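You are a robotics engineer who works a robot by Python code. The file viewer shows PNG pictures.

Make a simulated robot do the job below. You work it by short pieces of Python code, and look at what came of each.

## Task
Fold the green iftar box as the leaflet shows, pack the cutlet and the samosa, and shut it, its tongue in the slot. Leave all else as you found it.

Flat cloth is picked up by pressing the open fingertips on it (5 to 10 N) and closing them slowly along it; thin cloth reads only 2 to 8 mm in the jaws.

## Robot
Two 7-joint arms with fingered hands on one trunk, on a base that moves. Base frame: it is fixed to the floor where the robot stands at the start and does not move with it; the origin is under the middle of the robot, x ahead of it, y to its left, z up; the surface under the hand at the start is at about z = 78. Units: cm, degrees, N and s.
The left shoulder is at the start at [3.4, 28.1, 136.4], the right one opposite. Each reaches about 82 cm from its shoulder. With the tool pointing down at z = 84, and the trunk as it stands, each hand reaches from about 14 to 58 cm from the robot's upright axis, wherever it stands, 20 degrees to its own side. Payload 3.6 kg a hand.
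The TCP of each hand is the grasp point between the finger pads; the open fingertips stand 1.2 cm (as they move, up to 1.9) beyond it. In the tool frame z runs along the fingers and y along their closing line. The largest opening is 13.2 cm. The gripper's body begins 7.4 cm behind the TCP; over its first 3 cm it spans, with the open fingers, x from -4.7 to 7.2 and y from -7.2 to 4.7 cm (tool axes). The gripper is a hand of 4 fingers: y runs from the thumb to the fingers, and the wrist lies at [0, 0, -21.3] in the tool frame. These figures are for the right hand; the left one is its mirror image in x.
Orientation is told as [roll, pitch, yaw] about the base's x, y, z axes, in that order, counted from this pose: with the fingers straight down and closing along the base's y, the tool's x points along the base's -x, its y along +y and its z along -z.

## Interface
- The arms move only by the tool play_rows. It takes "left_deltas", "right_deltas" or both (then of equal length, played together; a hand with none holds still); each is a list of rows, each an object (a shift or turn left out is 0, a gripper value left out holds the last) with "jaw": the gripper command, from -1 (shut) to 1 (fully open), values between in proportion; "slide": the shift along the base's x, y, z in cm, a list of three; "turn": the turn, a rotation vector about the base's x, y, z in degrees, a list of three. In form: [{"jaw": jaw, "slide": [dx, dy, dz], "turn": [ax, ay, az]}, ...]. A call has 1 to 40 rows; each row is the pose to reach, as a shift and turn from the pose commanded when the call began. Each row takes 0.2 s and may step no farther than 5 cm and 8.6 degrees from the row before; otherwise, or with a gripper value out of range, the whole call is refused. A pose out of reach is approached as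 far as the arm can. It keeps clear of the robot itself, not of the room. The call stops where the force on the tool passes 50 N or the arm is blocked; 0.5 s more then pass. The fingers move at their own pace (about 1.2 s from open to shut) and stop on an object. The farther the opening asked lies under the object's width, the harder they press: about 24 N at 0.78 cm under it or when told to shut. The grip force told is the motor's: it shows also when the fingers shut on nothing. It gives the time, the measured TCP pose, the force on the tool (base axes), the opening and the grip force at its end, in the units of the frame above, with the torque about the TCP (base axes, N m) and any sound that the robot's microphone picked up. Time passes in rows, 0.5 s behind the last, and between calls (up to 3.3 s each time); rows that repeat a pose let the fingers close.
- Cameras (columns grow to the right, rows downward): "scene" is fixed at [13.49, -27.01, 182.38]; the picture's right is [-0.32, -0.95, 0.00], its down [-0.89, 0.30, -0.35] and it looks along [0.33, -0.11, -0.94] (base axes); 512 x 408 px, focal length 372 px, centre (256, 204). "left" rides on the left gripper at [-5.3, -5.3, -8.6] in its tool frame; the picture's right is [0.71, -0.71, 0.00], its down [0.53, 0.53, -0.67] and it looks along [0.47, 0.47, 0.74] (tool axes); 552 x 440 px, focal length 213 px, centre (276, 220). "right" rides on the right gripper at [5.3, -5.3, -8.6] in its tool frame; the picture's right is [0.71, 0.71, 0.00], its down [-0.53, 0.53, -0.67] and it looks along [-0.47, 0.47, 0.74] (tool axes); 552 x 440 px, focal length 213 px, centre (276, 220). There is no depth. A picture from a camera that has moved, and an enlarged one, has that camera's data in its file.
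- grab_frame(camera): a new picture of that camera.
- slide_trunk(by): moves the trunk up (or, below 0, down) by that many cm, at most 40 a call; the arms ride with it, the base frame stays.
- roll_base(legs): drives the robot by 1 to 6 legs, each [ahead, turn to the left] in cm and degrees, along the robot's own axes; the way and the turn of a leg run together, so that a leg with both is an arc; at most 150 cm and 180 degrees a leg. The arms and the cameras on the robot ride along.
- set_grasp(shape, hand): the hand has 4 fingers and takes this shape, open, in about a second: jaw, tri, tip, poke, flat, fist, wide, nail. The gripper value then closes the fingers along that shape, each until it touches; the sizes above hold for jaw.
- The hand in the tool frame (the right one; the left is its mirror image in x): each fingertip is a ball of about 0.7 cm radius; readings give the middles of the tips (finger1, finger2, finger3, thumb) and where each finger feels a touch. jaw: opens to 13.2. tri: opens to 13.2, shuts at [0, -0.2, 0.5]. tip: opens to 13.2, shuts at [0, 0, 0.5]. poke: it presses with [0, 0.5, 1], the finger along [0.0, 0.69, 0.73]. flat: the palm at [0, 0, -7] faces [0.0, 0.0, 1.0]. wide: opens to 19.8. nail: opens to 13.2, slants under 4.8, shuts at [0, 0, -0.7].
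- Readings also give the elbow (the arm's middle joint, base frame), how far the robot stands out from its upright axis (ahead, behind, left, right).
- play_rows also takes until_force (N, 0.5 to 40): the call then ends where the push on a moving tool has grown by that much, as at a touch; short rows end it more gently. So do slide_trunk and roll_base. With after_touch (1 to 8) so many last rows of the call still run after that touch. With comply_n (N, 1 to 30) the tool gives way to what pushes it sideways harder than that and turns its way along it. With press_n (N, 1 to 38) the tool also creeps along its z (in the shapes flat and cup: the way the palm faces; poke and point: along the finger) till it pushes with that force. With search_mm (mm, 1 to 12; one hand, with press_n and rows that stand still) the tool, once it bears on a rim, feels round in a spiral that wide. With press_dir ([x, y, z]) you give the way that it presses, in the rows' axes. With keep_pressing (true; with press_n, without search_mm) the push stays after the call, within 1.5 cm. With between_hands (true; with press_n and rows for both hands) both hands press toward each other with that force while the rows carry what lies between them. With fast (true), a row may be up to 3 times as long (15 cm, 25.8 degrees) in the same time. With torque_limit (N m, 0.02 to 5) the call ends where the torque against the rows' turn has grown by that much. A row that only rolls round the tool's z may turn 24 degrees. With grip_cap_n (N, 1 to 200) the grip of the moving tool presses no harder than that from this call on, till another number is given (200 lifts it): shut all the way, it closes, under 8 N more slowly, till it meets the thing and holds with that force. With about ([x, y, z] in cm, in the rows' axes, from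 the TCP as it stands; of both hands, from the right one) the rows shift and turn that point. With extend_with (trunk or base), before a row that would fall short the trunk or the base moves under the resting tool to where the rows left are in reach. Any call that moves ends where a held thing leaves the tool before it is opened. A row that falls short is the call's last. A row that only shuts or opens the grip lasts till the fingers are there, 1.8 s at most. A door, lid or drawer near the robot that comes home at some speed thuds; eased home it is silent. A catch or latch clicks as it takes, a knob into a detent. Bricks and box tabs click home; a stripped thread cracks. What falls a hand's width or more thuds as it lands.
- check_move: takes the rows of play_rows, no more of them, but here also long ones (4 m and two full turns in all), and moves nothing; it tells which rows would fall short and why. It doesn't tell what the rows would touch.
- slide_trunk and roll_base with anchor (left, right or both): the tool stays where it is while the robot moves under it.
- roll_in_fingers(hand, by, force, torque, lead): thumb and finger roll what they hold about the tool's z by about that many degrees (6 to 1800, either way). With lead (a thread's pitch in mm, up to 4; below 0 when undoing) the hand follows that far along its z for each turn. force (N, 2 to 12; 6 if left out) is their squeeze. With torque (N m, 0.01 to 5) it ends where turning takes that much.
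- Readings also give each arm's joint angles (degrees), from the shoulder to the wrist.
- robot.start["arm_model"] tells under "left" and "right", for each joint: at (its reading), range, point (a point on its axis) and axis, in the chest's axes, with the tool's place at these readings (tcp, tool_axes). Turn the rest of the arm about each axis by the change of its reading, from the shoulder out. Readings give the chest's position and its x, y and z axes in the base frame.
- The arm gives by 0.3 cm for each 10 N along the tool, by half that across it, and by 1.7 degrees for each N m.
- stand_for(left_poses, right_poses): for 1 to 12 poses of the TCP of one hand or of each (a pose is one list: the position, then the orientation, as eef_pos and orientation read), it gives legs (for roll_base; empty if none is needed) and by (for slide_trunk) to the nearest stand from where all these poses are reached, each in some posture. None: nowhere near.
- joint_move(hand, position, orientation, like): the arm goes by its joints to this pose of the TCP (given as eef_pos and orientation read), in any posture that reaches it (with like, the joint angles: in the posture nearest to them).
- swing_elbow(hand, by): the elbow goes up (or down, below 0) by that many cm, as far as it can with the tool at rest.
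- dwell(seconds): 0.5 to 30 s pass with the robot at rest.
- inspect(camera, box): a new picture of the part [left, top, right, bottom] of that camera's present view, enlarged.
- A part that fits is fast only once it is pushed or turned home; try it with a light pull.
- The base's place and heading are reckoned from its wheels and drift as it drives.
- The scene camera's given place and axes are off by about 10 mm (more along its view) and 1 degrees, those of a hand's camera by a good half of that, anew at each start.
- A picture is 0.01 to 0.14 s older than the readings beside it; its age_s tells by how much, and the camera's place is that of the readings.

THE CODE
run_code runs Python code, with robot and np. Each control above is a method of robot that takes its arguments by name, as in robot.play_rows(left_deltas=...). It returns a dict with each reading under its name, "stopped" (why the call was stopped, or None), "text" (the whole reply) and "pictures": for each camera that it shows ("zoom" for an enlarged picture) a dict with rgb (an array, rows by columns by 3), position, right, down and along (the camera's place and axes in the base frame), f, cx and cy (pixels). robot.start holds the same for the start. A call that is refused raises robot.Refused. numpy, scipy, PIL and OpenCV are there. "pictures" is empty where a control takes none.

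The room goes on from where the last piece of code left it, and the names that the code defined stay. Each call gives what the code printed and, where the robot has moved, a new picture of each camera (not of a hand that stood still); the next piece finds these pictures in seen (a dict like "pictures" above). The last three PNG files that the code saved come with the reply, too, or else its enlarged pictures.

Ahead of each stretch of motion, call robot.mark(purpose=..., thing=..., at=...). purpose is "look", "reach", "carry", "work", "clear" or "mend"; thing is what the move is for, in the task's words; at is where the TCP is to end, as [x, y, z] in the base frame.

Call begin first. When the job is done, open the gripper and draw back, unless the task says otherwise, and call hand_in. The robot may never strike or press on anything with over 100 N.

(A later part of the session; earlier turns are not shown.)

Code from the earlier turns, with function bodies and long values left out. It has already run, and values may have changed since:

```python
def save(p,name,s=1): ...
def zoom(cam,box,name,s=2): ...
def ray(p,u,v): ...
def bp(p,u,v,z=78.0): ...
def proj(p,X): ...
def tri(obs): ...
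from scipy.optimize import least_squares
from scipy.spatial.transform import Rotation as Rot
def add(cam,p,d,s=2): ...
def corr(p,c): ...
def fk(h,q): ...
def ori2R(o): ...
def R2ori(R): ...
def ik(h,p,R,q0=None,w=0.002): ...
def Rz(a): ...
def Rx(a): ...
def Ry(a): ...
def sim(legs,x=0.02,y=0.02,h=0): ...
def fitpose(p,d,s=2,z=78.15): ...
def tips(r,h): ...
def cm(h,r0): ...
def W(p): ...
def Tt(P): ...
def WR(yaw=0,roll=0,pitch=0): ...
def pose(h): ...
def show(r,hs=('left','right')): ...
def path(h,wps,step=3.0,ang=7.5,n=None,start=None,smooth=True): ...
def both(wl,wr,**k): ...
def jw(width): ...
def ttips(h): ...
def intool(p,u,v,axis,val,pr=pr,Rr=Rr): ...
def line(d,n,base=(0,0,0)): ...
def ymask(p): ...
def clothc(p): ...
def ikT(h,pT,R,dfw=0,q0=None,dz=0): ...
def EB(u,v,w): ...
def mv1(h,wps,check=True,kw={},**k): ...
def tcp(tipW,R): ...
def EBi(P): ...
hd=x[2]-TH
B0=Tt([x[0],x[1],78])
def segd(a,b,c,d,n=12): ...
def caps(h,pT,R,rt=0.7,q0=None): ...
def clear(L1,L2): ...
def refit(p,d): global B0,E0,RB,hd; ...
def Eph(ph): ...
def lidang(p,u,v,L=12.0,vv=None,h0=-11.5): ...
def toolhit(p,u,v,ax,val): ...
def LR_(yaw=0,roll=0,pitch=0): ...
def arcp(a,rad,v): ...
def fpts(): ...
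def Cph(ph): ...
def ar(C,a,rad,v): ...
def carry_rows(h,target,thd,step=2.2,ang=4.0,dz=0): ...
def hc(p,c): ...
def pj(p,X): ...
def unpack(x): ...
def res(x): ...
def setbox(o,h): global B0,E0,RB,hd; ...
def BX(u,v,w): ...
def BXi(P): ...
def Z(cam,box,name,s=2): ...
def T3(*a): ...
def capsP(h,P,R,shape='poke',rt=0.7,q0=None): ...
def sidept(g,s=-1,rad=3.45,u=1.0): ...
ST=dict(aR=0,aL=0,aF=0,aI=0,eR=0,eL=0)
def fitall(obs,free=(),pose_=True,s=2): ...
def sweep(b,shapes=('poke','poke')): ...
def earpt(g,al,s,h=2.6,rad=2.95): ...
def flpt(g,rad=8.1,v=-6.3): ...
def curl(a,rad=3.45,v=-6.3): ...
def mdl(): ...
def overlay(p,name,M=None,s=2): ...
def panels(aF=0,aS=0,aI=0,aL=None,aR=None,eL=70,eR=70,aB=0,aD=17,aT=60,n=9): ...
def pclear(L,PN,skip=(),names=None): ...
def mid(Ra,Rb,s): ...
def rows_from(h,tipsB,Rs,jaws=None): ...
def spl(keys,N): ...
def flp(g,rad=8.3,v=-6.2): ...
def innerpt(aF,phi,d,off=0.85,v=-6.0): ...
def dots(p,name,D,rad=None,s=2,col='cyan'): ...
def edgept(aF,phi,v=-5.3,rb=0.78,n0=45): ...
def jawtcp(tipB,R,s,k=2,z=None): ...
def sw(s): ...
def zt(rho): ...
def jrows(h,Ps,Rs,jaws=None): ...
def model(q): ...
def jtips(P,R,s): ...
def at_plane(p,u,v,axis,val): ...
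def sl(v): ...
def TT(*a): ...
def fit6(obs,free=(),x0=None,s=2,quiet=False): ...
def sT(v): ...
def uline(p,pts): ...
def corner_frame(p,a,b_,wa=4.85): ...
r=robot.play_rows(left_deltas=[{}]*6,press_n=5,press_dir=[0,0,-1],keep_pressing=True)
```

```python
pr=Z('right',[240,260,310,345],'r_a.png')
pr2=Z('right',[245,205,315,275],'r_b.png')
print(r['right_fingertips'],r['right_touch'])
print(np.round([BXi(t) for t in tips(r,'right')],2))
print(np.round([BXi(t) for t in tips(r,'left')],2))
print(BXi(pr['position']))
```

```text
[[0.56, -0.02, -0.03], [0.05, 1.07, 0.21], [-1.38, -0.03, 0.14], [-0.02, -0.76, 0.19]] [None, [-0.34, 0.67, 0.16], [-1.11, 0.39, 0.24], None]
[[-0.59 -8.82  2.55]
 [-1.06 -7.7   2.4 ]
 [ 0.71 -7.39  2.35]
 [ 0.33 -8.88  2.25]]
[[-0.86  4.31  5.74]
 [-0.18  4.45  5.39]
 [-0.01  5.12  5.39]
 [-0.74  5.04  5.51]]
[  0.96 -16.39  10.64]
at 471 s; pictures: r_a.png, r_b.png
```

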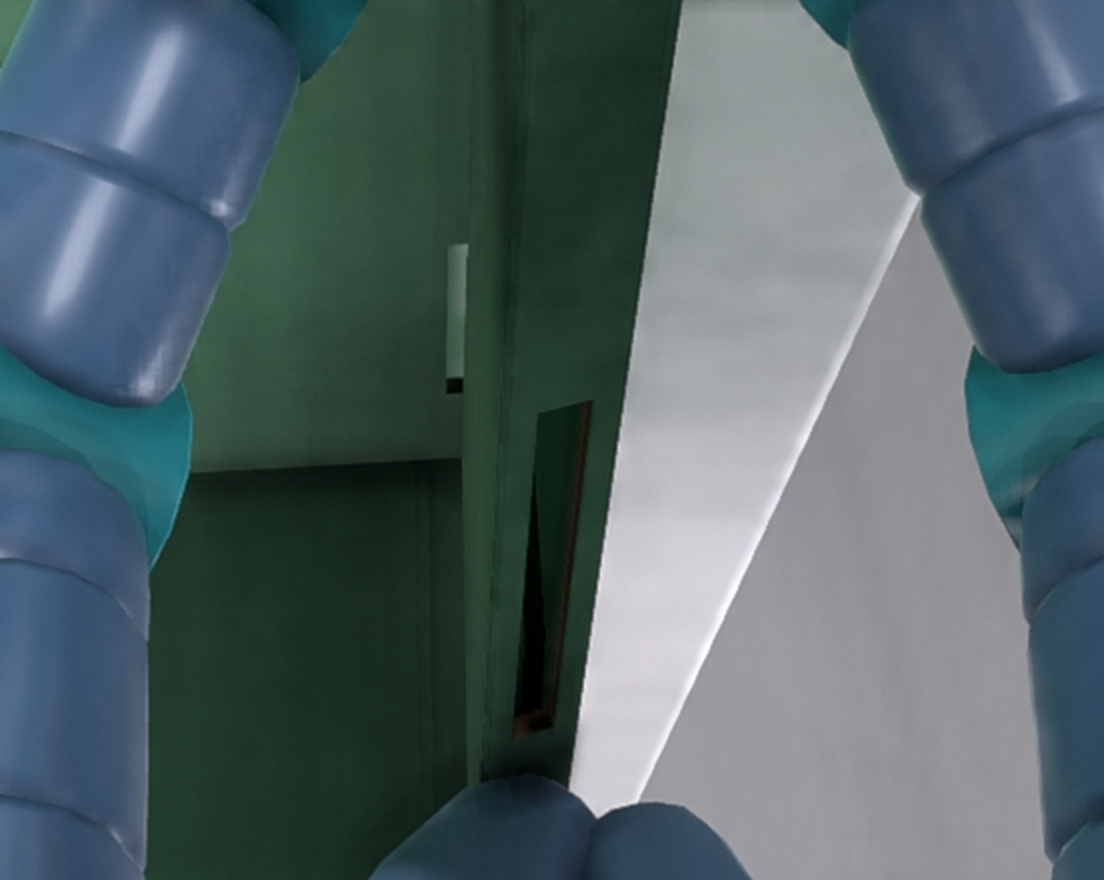

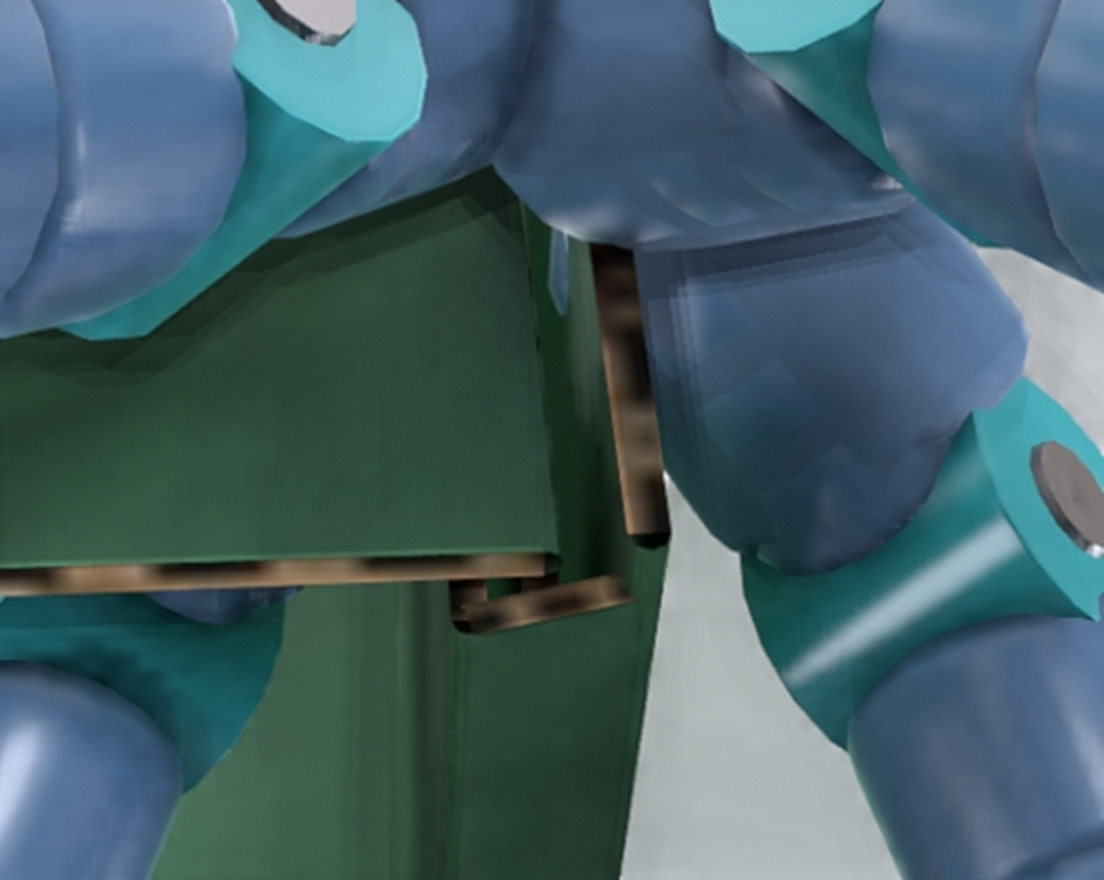

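```python
robot.mark(purpose='work',thing='top of the inner front wall, tabs into their slots',at=[float(x) for x in pose('left')[0]-np.array([0,0,0.25])])
r=robot.play_rows(left_deltas=[{}]*8,press_n=22,press_dir=[0,0,-1],keep_pressing=True)
show(r)
pr=Z('right',[240,260,310,345],'r_a.png')
pr2=Z('right',[245,205,315,275],'r_b.png')
```

```text
t 473.0 stopped: stopped in row 8 (right hand): the held thing left the tool; the commanded pose is now the measured one
  left T [3.68 4.97 5.99] ori [-5.5, -13.3, -141.4] F [-0.64  0.19  4.5 ] w 0.02 g 23.9 q [ 51.  24. -61.  94.  70. -93.  30.]
  right T [ 4.74 -8.27  2.49] ori [5.1, 0.8, 42.0] F [ 0.45 -0.22 -0.1 ] w 1.79 g 8.8 q [ 55.  28. -73.  97.  64. -83. -65.]
  > left_mean force: [0.52, 2.18, 20.07]
  > right_mean force: [0.35, 0.43, -0.05]
  > right_touch: [-, [-0.19, 0.72, 0.23], [-1.17, 0.39, 0.38], -]
  > left joints allow a turn about the tool's z of: [200.0, -150.0]
  > heard: click, click
  > stopped in row 8 (right hand): the held thing left the tool; the commanded pose is now the measured one
at 473 s; pictures: scene, r_a.png, r_b.png
```

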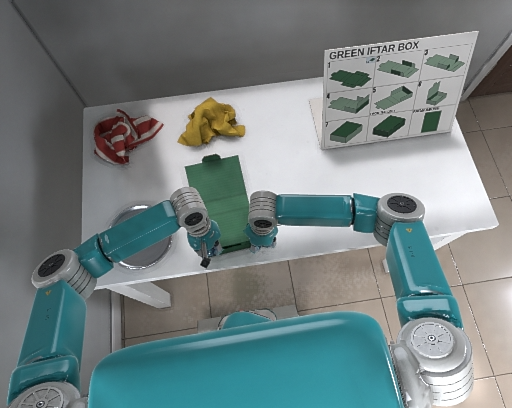

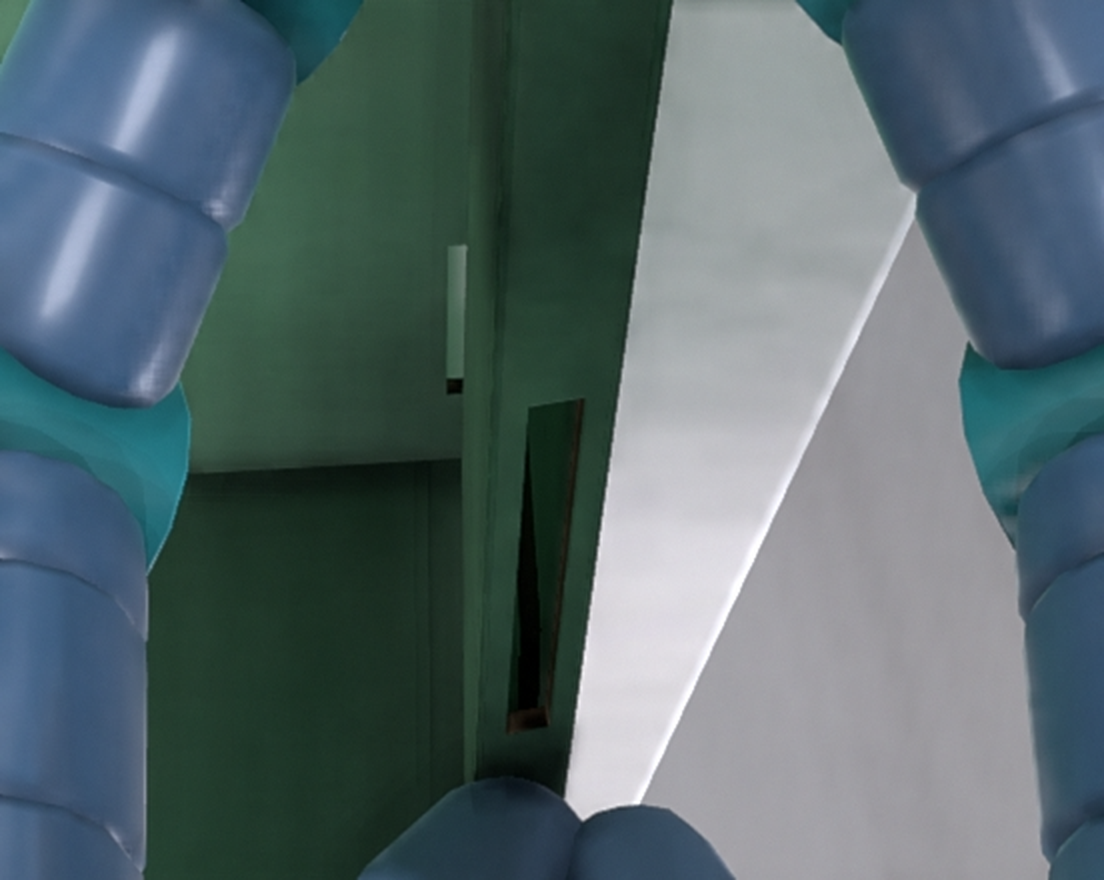

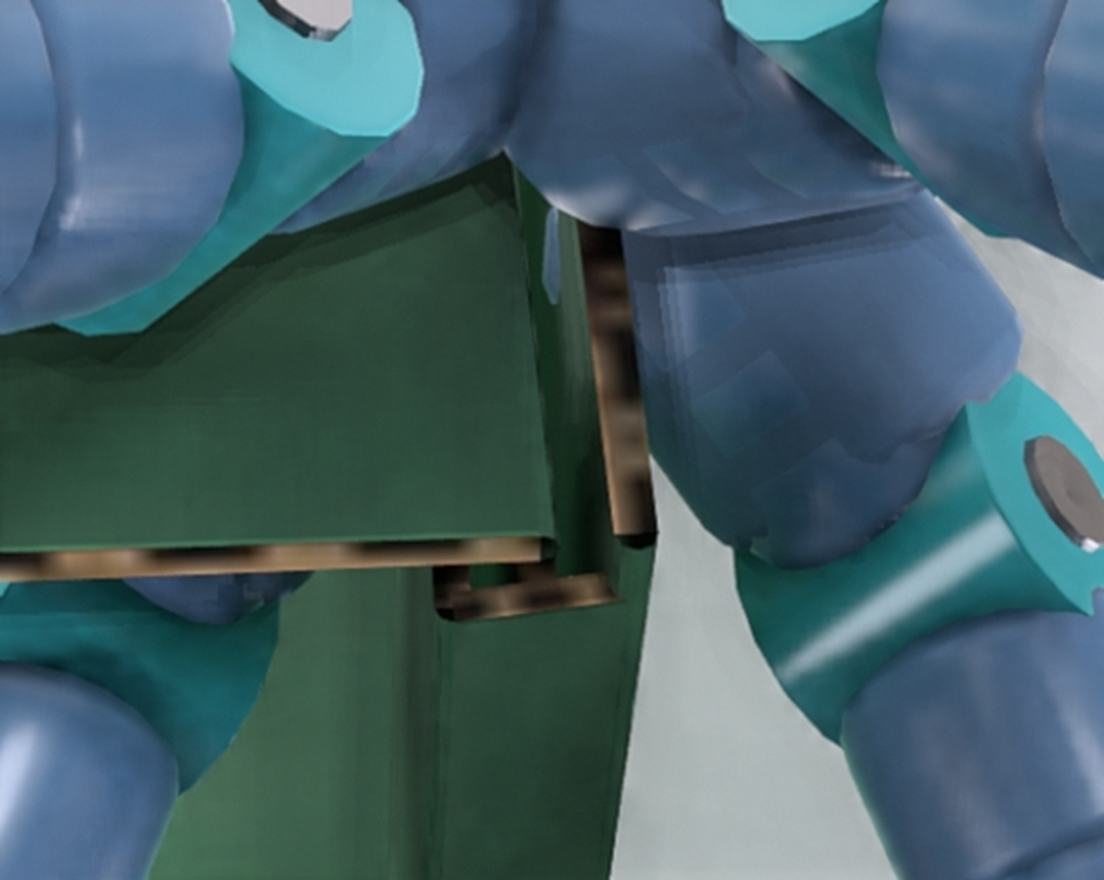

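```python
p1=Z('scene',[318,92,460,146],'leaf.png')
p2=Z('scene',[175,148,260,215],'lid.png')
pl=Z('left',[330,170,552,370],'food.png')
```

```text
at 473 s; pictures: leaf.png, lid.png, food.png
```

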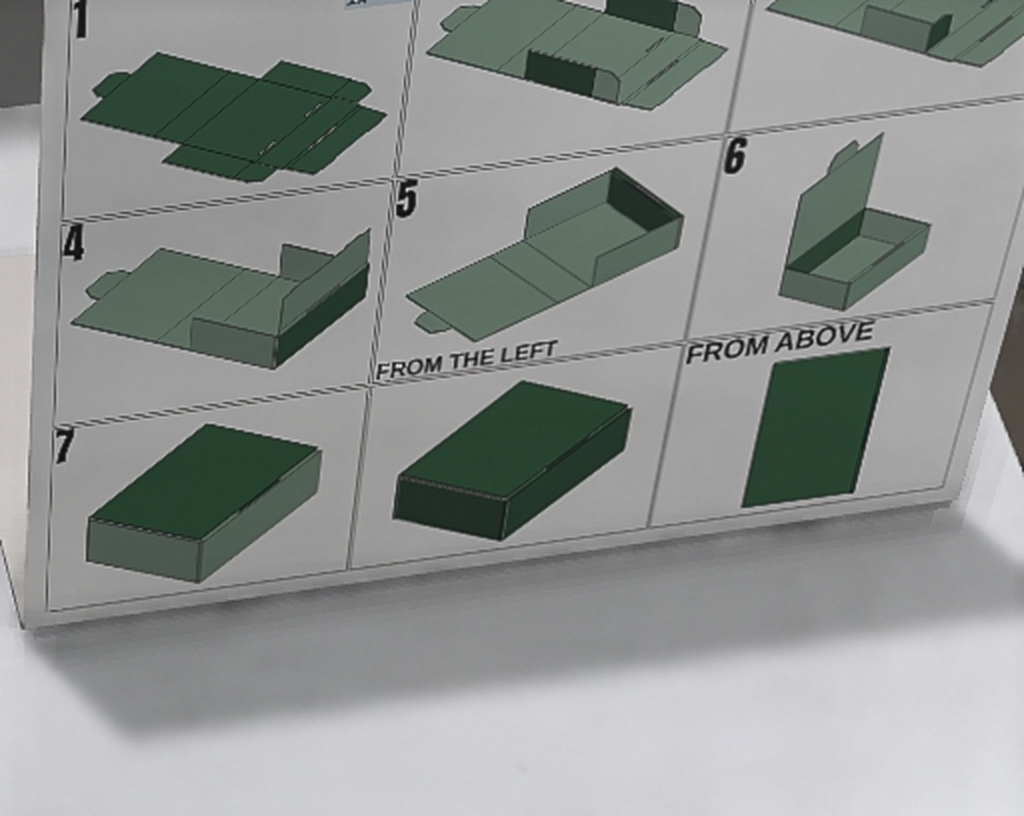

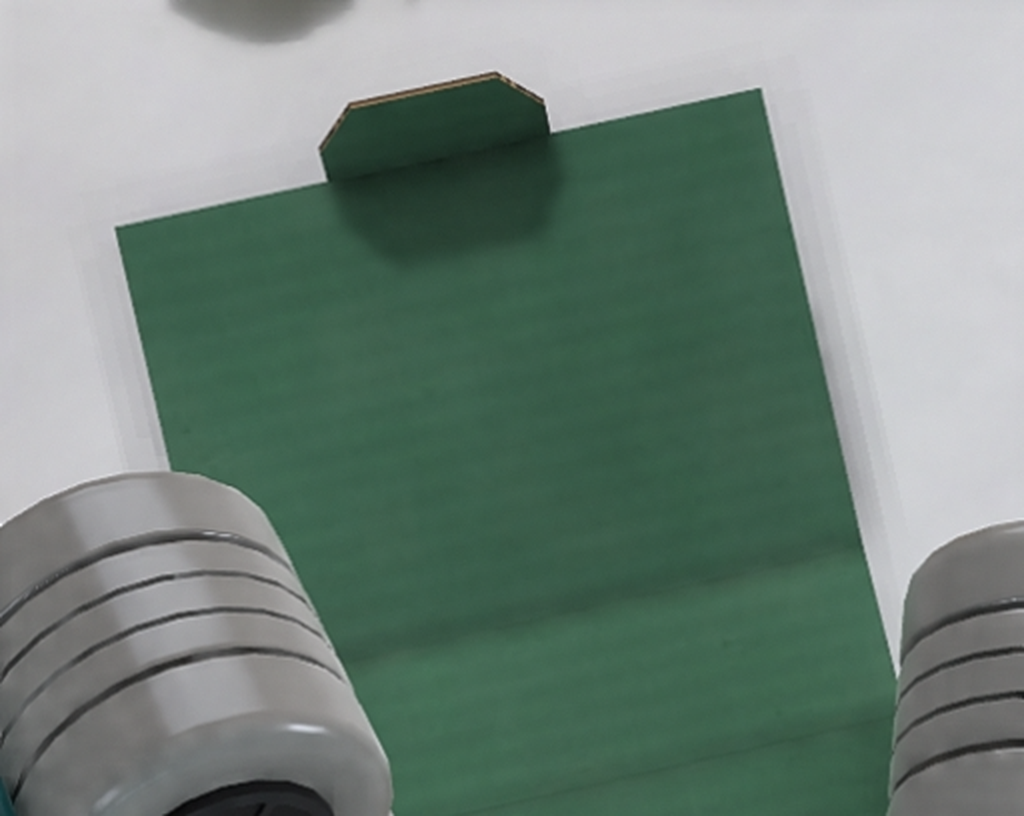

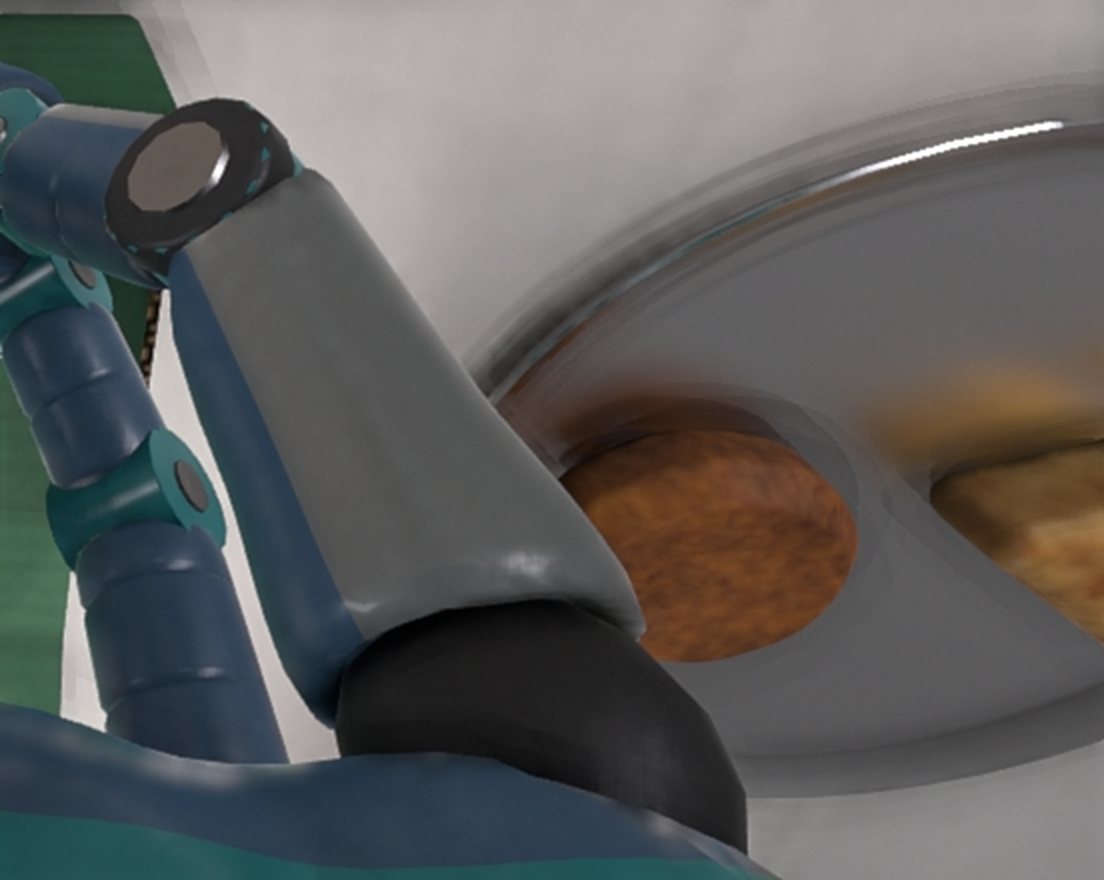

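```python
pr=Z('right',[0,130,320,390],'r_full.png')
pl=Z('left',[70,150,360,350],'l_full.png')
```

```text
at 473 s; pictures: r_full.png, l_full.png
```

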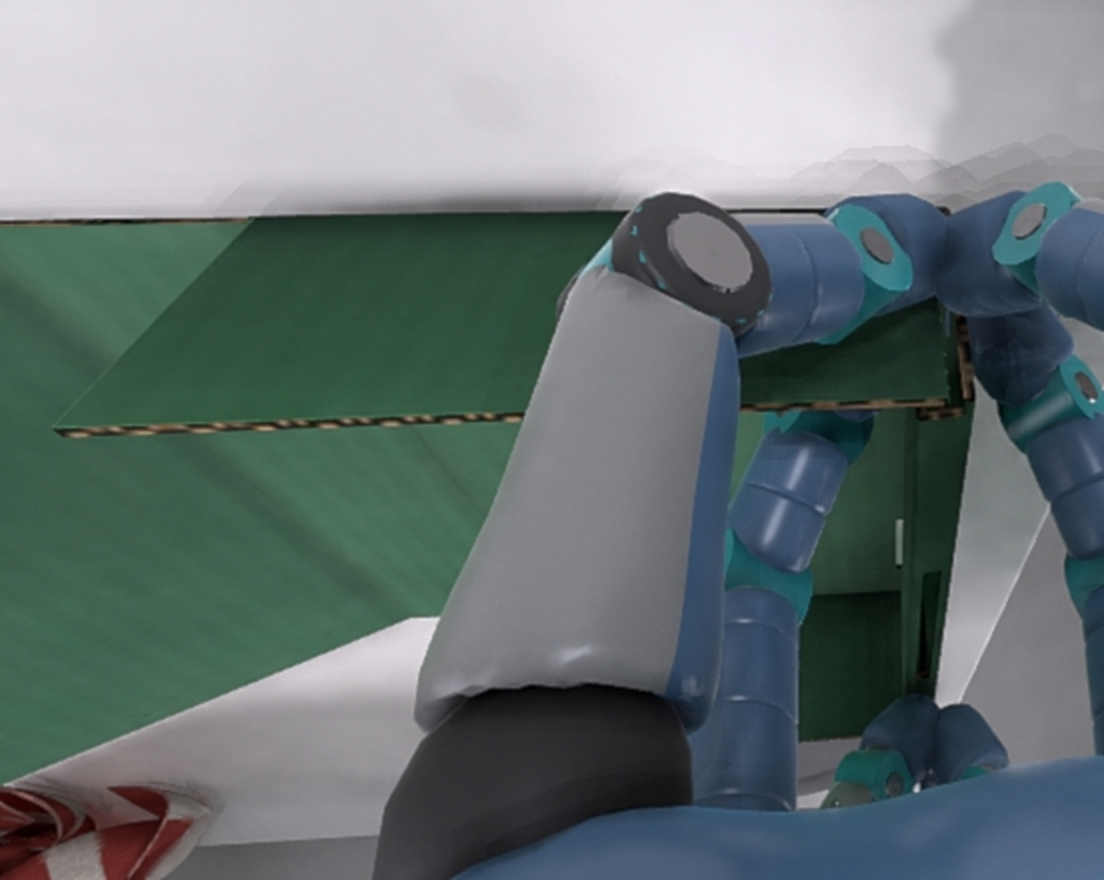

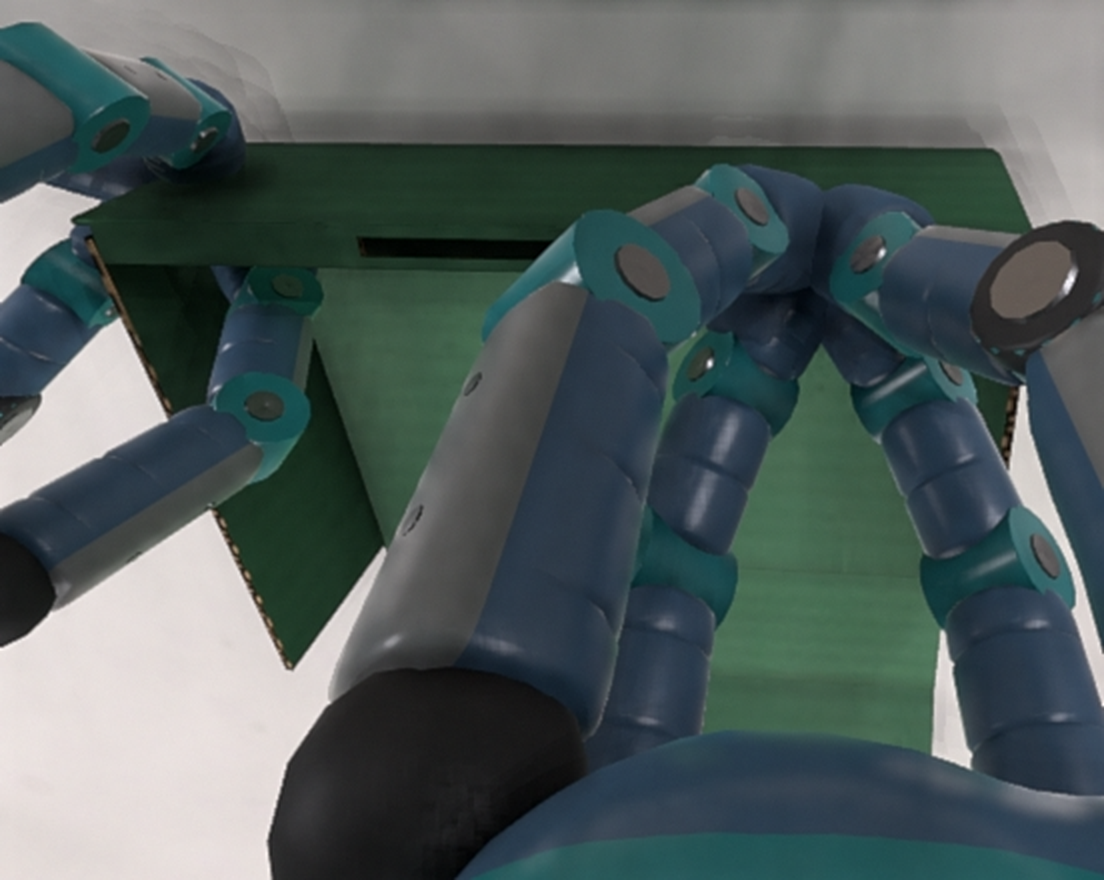

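```python
ST.update(aR=90,aL=90,aF=90,aS=85,aI=95)
fitall([(pr,{'backR':(249,222),'sideR_back':(57,431),'sideR_front':(946,402),'slotL_bi':(896,520),'slotL_bo':(896,560),'backL':(412,618)})],free=('aR',))
print('right-cam', B0,hd)
BR=(B0.copy(),hd)
fitall([(pl,{'backR':(385,547),'sideR_back':(291,668),'sideR_front':(90,236),'otopR':(72,222),'footL':(998,149)})],free=('aR',))
print('left-cam',B0,hd)
setbox(BR[0],BR[1])
# lid corners and tongue from scene picture, on assumption lid rigid
for nm,(x,y) in {'lidL':(116,228),'lidR':(762,88),'hingeL':(330,182),'hingeR':(549,134),'tipL':(350,104),'tipR':(496,74),'crR':(864,549)}.items():
    print(nm,[list(at_plane(p2,x,y,2,w)) for w in (0.15,2,3.5,6)])
```

```text
origin [5.09 0.39] heading -3.71 {'aR': np.float64(100.4)} maxerr 2.5
right-cam [5.09 0.39 0.  ] -3.710327309938899
origin [ 4.2  -0.13] heading 4.94 {'aR': np.float64(87.9)} maxerr 0.18
left-cam [ 4.2  -0.13  0.  ] 4.940735435206242
lidL [[np.float64(26.78), np.float64(12.33), np.float64(0.15)], [np.float64(25.82), np.float64(12.02), np.float64(2.0)], [np.float64(25.04), np.float64(11.77), np.float64(3.5)], [np.float64(23.74), np.float64(11.35), np.float64(6.0)]]
lidR [[np.float64(29.27), np.float64(-4.49), np.float64(0.15)], [np.float64(28.26), np.float64(-4.5), np.float64(2.0)], [np.float64(27.44), np.float64(-4.5), np.float64(3.5)], [np.float64(26.08), np.float64(-4.52), np.float64(6.0)]]
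hingeL [[np.float64(27.59), np.float64(6.81), np.float64(0.15)], [np.float64(26.61), np.float64(6.59), np.float64(2.0)], [np.float64(25.82), np.float64(6.42), np.float64(3.5)], [np.float64(24.5), np.float64(6.14), np.float64(6.0)]]
hingeR [[np.float64(28.44), np.float64(1.1), np.float64(0.15)], [np.float64(27.45), np.float64(0.99), np.float64(2.0)], [np.float64(26.65), np.float64(0.9), np.float64(3.5)], [np.float64(25.31), np.float64(0.76), np.float64(6.0)]]
tipL [[np.float64(29.8), np.float64(6.19), np.float64(0.15)], [np.float64(28.79), np.float64(5.99), np.float64(2.0)], [np.float64(27.96), np.float64(5.83), np.float64(3.5)], [np.float64(26.59), np.float64(5.56), np.float64(6.0)]]
tipR [[np.float64(30.32), np.float64(2.37), np.float64(0.15)], [np.float64(29.3), np.float64(2.24), np.float64(2.0)], [np.float64(28.47), np.float64(2.13), np.float64(3.5)], [np.float64(27.08), np.float64(1.96), np.float64(6.0)]]
crR [[np.float64(16.09), np.float64(-6.04), np.float64(0.15)], [np.float64(15.32), np.float64(-6.02), np.float64(2.0)], [np.float64(14.7), np.float64(-6.01), np.float64(3.5)], [np.float64(13.66), np.float64(-5.98), np.float64(6.0)]]
at 473 s; pictures: none, as the robot has not moved
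```

```python
setbox(np.array([4.26,0.12,0]),4.6); ST.update(aR=90)
fitall([(pr,{'backR':(249,222),'sideR_back':(57,431),'sideR_front':(946,402),'slotL_bi':(896,520),'slotL_bo':(896,560)})],free=('aR',))
print('right-cam', B0,hd)
print(at_plane(pr,412,618,2,0.15))
for nm,(x,y) in {'lidL':(116,228),'lidR':(762,88),'hingeL':(330,182),'hingeR':(549,134),'tipL':(350,104),'tipR':(496,74),'crR':(864,549)}.items():
    print(nm,[at_plane(p2,x,y,2,w).tolist() for w in (0.15,2,3.5,6)])
```

```text
origin [4.4  0.11] heading 4.78 {'aR': np.float64(91.4)} maxerr 0.18
right-cam [4.4  0.11 0.  ] 4.7819328874504174
[16.51  8.51  0.15]
lidL [[29.01, 8.47, 0.15], [28.02, 8.3, 2.0], [27.21, 8.17, 3.5], [25.86, 7.95, 6.0]]
lidR [[28.99, -8.53, 0.15], [27.99, -8.39, 2.0], [27.18, -8.28, 3.5], [25.84, -8.09, 6.0]]
hingeL [[29.0, 2.88, 0.15], [28.0, 2.82, 2.0], [27.19, 2.77, 3.5], [25.84, 2.68, 6.0]]
hingeR [[29.0, -2.88, 0.15], [28.0, -2.85, 2.0], [27.2, -2.81, 3.5], [25.85, -2.76, 6.0]]
tipL [[31.1, 1.95, 0.15], [30.06, 1.9, 2.0], [29.22, 1.86, 3.5], [27.82, 1.8, 6.0]]
tipR [[31.05, -1.91, 0.15], [30.01, -1.88, 2.0], [29.18, -1.87, 3.5], [27.78, -1.84, 6.0]]
crR [[15.73, -8.12, 0.15], [14.97, -7.99, 2.0], [14.36, -7.88, 3.5], [13.33, -7.71, 6.0]]
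at 473 s; pictures: none, as the robot has not moved
```

```python
Rt=LR_(45,0,-25); s_t=3.5
def pair_tcp(nearB,R,s):
    # TCP so that the middle of the two near tips (idx0, idx1 for right yaw 45) is at nearB
    rho=s/np.sqrt(2); return BX(*nearB)-R@np.array([rho/2,rho/2,0.5])
Ph=pair_tcp((26.7,0,7.8),Rt,s_t)
print(jtips(Ph,Rt,s_t))
P0,R0r=pose('right'); up=np.array([0,0,1.])
keys=[(0,P0,R0r),(3,P0,R0r),(5,P0+up*4.6,R0r),(7,BX(4.5,-7.6,10.0),mid(R0r,Rt,0.2)),(11,BX(18,-3,10.8),mid(R0r,Rt,0.72)),(15,Ph,Rt)]
Ps,Rs=spl(keys,15)
jaws=[jw(5.4)]*7+[jw(sw(s_t))]*8
rr=jrows('right',Ps,Rs,jaws)
ll=[{'slide':[0,0,-0.1*min(i+1,3)]} for i in range(15)]
b=dict(left_deltas=ll,right_deltas=rr)
print(robot.check_move(**b)['text'])
print(sweep(b,('jaw','jaw')))
print(ikT('right',Tt(pair_tcp((26.7,0,1),Rt,s_t)),Rt))
print([round(np.linalg.norm(Ps[i]-Ps[i-1]),1) for i in range(1,15)])
```

```text
[[26.7 -1.8  7.8]
 [26.7  1.8  7.8]
 [29.9  1.8  9.3]
 [29.9 -1.7  9.3]]
right hand would fall short: row 15 (row 15: the arm would meet the robot's body; short by 1.7 cm and 1.0 degrees; the last pose is in reach with the trunk moved by -5.0 cm; with extend_with the robot looks for a place from which the rows are in reach)
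left fingertips at the last pose, as now bent (base frame): [[40.6, -24.5, 83.3], [41.2, -24.4, 83.0], [41.5, -23.8, 82.9], [40.8, -23.8, 83.2]]
right fingertips at the last pose, as now bent (base frame): [[68.6, -32.1, 86.8], [68.6, -30.9, 86.4], [70.2, -30.7, 87.3], [69.6, -32.3, 87.1]]
(np.float64(3.86), 'wrist', 'wrist')
(array([ 74.14, -10.94, -83.67,  11.18,  68.69, -43.28, -92.56]), np.float64(2.6445504610399033))
[np.float64(0.0), np.float64(0.0), np.float64(1.9), np.float64(2.7), np.float64(2.5), np.float64(3.4), np.float64(3.3), np.float64(3.8), np.float64(3.8), np.float64(3.4), np.float64(2.9), np.float64(2.8), np.float64(2.6), np.float64(2.4)]
at 473 s; pictures: scene
```

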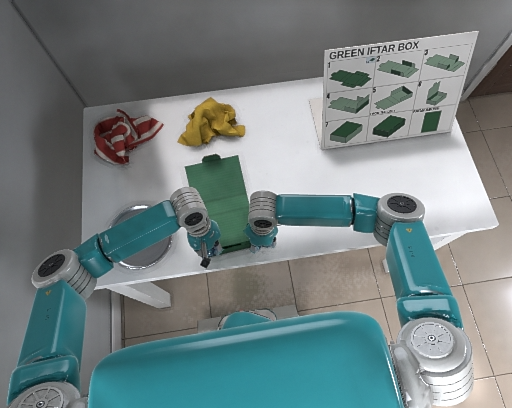

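```python
def chk(h,P,R):
    p0,R0_=pose(h)
    row={'slide':[float(x) for x in P-p0],'turn':[float(x) for x in Rot.from_matrix(R@R0_.T).as_rotvec(degrees=True)]}
    t=robot.check_move(**{h+'_deltas':[row]})['text'].split('\n')[0]
    return t[:230]
def far_tcp(farB,R,s):
    rho=s/np.sqrt(2); return BX(*farB)-R@np.array([-rho/2,-rho/2,0.5])
for far,p_,ro in [((29.4,0,10),-42,0),((29.4,0,6),-42,0),((28,0,3.7),-33,0),((26.3,0,2.5),-25,0),((26.3,0,2.5),-25,5),((26.3,0,2.5),-28,5)]:
    R=LR_(45,ro,p_);P=far_tcp(far,R,3.5)
    print(far,p_,ro,ikT('right',Tt(P),R),chk('right',P,R))
```

```text
(29.4, 0, 10) -42 0 (array([ 73.85,   2.46, -80.19,  44.77,  36.07, -53.37, -62.31]), np.float64(0.0020101241773326384)) every row is in reach
(29.4, 0, 6) -42 0 (array([ 71.67,  -3.29, -83.48,  33.02,  36.86, -45.95, -63.15]), np.float64(0.0037510753897252898)) every row is in reach
(28, 0, 3.7) -33 0 (array([ 72.3 ,  -9.01, -80.42,  20.01,  51.27, -45.42, -79.23]), np.float64(0.012884684691733858)) every row is in reach
(26.3, 0, 2.5) -25 0 (array([ 73.42, -12.56, -77.57,  11.65,  61.52, -48.34, -90.93]), np.float64(0.2625722073716026)) right hand would fall short: row 1 (row 1: the arm is stretched; short by 0.9 cm and 1.0 degrees; the last pose is in reach with the trunk moved by -15.0 cm; with extend_with the robot looks for a place from which the rows are in 
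(26.3, 0, 2.5) -25 5 (array([ 70.73,  -5.14, -74.54,  24.55,  58.56, -48.45, -88.71]), np.float64(0.008689609546351612)) every row is in reach
(26.3, 0, 2.5) -28 5 (array([ 69.38,  -2.13, -76.72,  31.82,  53.14, -47.78, -81.49]), np.float64(0.004726867306177311)) every row is in reach
at 473 s; pictures: scene
```

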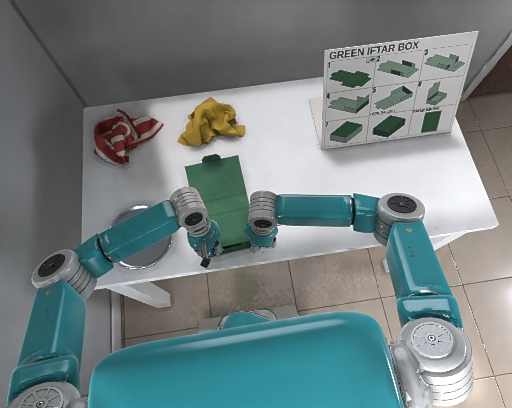

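```python
Rt=LR_(45,5,-40)
Ph=far_tcp((29.2,0.6,9.2),Rt,s_t); print(jtips(Ph,Rt,s_t))
keys=[(0,P0,R0r),(3,P0,R0r),(5,P0+up*4.6,R0r),(7,BX(4.5,-7.6,10.0),mid(R0r,Rt,0.2)),(11,BX(18,-3,10.8),mid(R0r,Rt,0.72)),(15,Ph,Rt)]
Ps,Rs=spl(keys,15)
rr=jrows('right',Ps,Rs,jaws)
b=dict(left_deltas=ll,right_deltas=rr)
t=robot.check_move(**b)['text']; print(t); print(sweep(b,('jaw','jaw')))
if 'short' not in t:
    robot.mark(purpose='clear',thing='front wall of the green iftar box',at=[float(x) for x in Ps[4]])
    r=robot.play_rows(left_deltas=ll[:3],right_deltas=rr[:3]); show(r); print(r['right_fingertips'])
```

```text
[[26.6 -1.1  6.8]
 [26.4  2.3  7.1]
 [29.1  2.3  9.3]
 [29.3 -1.1  9.1]]
every row is in reach
left fingertips at the last pose, as now bent (base frame): [[40.6, -24.5, 83.3], [41.2, -24.4, 83.0], [41.5, -23.8, 82.9], [40.8, -23.8, 83.2]]
right fingertips at the last pose, as now bent (base frame): [[68.2, -31.5, 86.2], [68.2, -30.3, 85.8], [69.5, -30.1, 87.1], [69.1, -31.7, 86.6]]
(np.float64(2.76), 'wrist', 'wrist')
t 474.2 stopped: None
  left T [3.71 4.97 5.96] ori [-5.4, -13.3, -141.4] F [0.03 0.41 9.1 ] w 0.02 g 24.0 q [ 51.  24. -61.  94.  69. -93.  30.]
  right T [ 4.72 -8.27  2.48] ori [5.1, 0.8, 42.0] F [ 0.42 -0.63 -0.1 ] w 4.98 g 0.1 q [ 55.  28. -73.  97.  64. -83. -65.]
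  > left joints allow a turn about the tool's z of: [200.0, -150.0]
  > right joints allow a turn about the tool's z of: [270.0, -110.0]
[[2.9, -0.01, 0.43], [-0.02, 3.04, 0.45], [-3.46, 0.03, 0.5], [-0.04, -3.08, 0.52]]
at 474 s; pictures: scene, right
```

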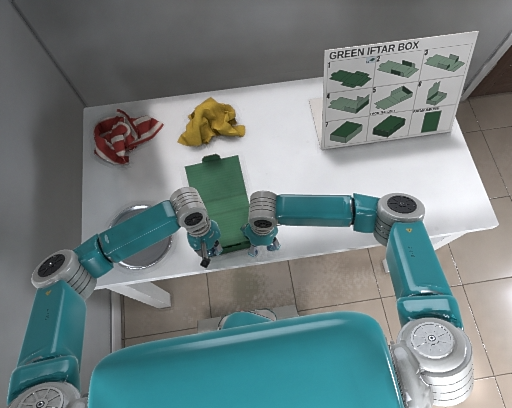

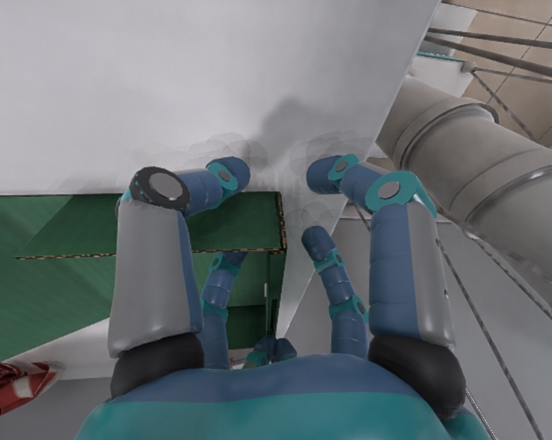

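```python
P0,R0r=pose('right')
keys=[(0,P0,R0r),(2,P0+up*4.8,R0r),(4,BX(5,-8.4,10.0),mid(R0r,Rt,0.18)),(8,BX(18,-4,10.8),mid(R0r,Rt,0.65)),(12,Ph,Rt)]
Ps,Rs=spl(keys,12)
rr=jrows('right',Ps,Rs,[jw(5.4)]*4+[jw(sw(s_t))]*8)
print(sweep(dict(right_deltas=rr),('jaw','jaw')))
t=robot.check_move(right_deltas=rr)['text']; print(t[:100])
if 'short' not in t:
    robot.mark(purpose='reach',thing='tongue of the green iftar box',at=[float(x) for x in Ph])
    r=robot.play_rows(right_deltas=rr); show(r); print(np.round([BXi(t) for t in tips(r,'right')],2))
    pr=Z('right',[130,60,420,300],'r_full.png')
```

```text
(np.float64(3.28), 'wrist', 'wrist')
every row is in reach
right fingertips at the last pose, as now bent (base frame): [[67.2, -33.0, 84
t 477.1 stopped: None
  left T [3.73 4.96 5.95] ori [-5.4, -13.3, -141.4] F [0.42 1.6  8.6 ] w 0.02 g 23.6 q [ 51.  24. -61.  94.  69. -92.  30.]
  right T [31.96  2.95  8.43] ori [-28.4, -30.2, 49.3] F [-0.56  0.81 -0.4 ] w 3.52 g 0.0 q [ 70.   4. -73.  46.  35. -51. -70.]
  > right joints allow a turn about the tool's z of: [170.0, -120.0]
[[26.83 -1.12  6.86]
 [26.68  2.22  7.11]
 [29.22  2.28  9.23]
 [29.4  -1.14  9.02]]
at 477 s; pictures: scene, right, r_full.png
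```

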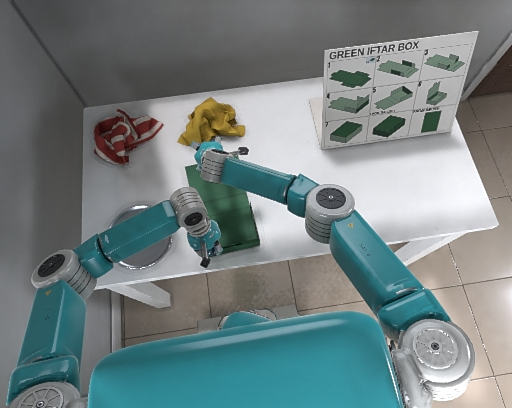

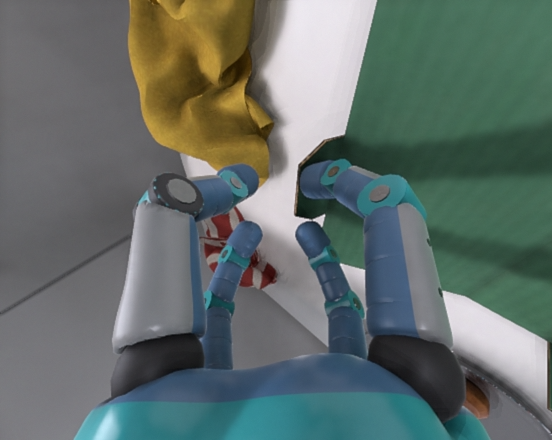

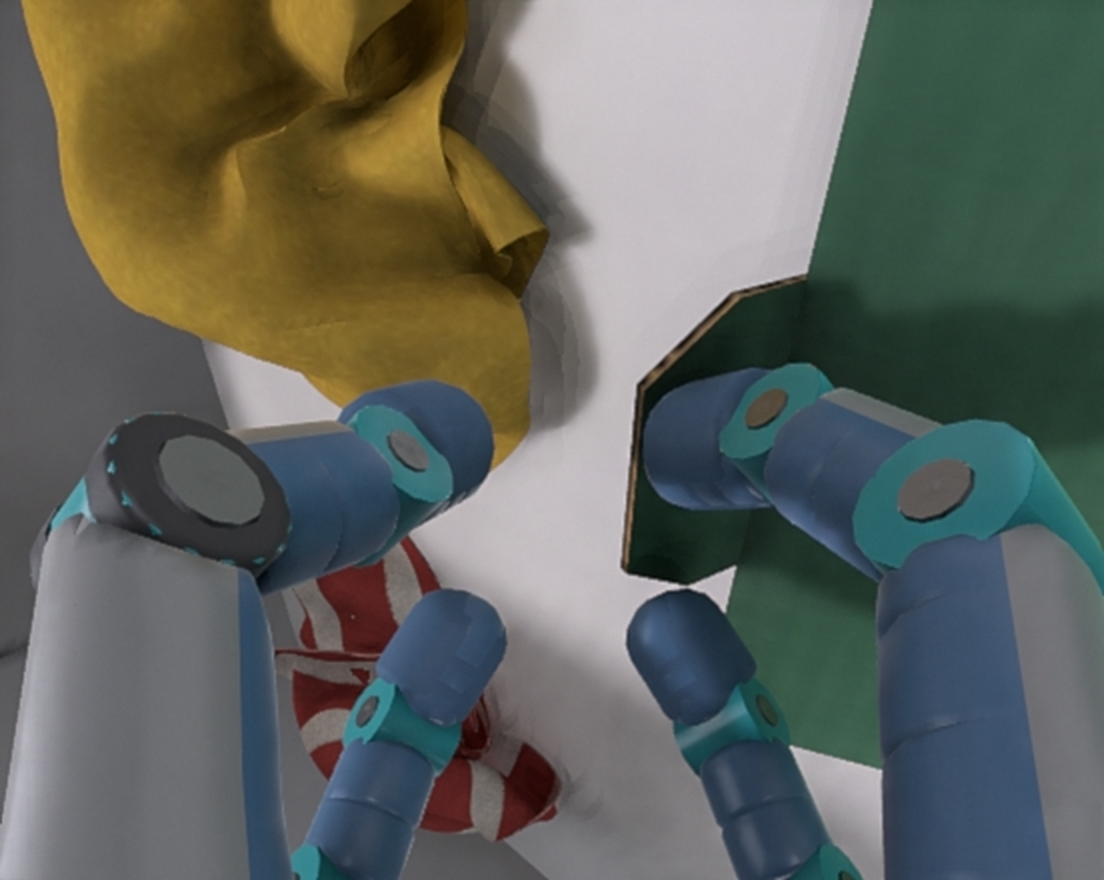

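```python
def pairfit(p,a,b,hw):
    # a: right (v<0) corner pixel, b: left corner pixel ; returns u, v-centre, w
    def f(x):
        o=[]
        for (px,py),s in ((a,-1),(b,1)):
            uv,z=pj(p,BX(x[0],x[1]+s*hw,x[2])); o+=list((uv-[px/2,py/2])*z/p['f'])
        return o
    o=least_squares(f,[BXi(p['position']+12*np.array(p['along']))[0],0,4]); return o.x.round(2),round(np.abs(o.fun).max(),2)
print('hinge',pairfit(pr,(807,278),(737,566),2.8))
print('tip',pairfit(pr,(641,386),(627,570),1.85))
print('shoulder',pairfit(pr,(733,297),(690,583),2.8))
print(at_plane(pr,807,278,1,-2.8),at_plane(pr,737,566,1,2.8),at_plane(pr,641,386,1,-1.85),at_plane(pr,627,570,1,1.85))
print(BXi(pr['position']))
```

```text
hinge (array([26.68, -0.08,  4.78]), np.float64(0.01))
tip (array([27.83,  0.12,  6.81]), np.float64(0.02))
shoulder (array([27.22,  0.03,  5.64]), np.float64(0.05))
[26.74 -2.8   4.61] [26.72  2.8   4.71] [27.74 -1.85  6.97] [27.75  1.85  6.9 ]
[22.64 -7.86 14.7 ]
at 477 s; pictures: none, as the robot has not moved
```

```python
for a,b_ in [((549,134),(807,278)),((330,182),(737,566)),((496,74),(641,386)),((350,104),(627,570))]:
    print(T3((p2,*a),(pr,*b_)))
pr2=Z('right',[280,110,360,230],'r_b.png')
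pr3=Z('right',[280,0,552,440],'r_a.png')
```

```text
(array([26.71, -2.78,  4.52]), array([0.06, 0.06]))
(array([26.63,  2.73,  4.72]), array([0.09, 0.09]))
(array([27.53, -1.86,  6.9 ]), array([0.22, 0.22]))
(array([27.54,  1.77,  6.88]), array([0.19, 0.19]))
at 477 s; pictures: r_b.png, r_a.png
```

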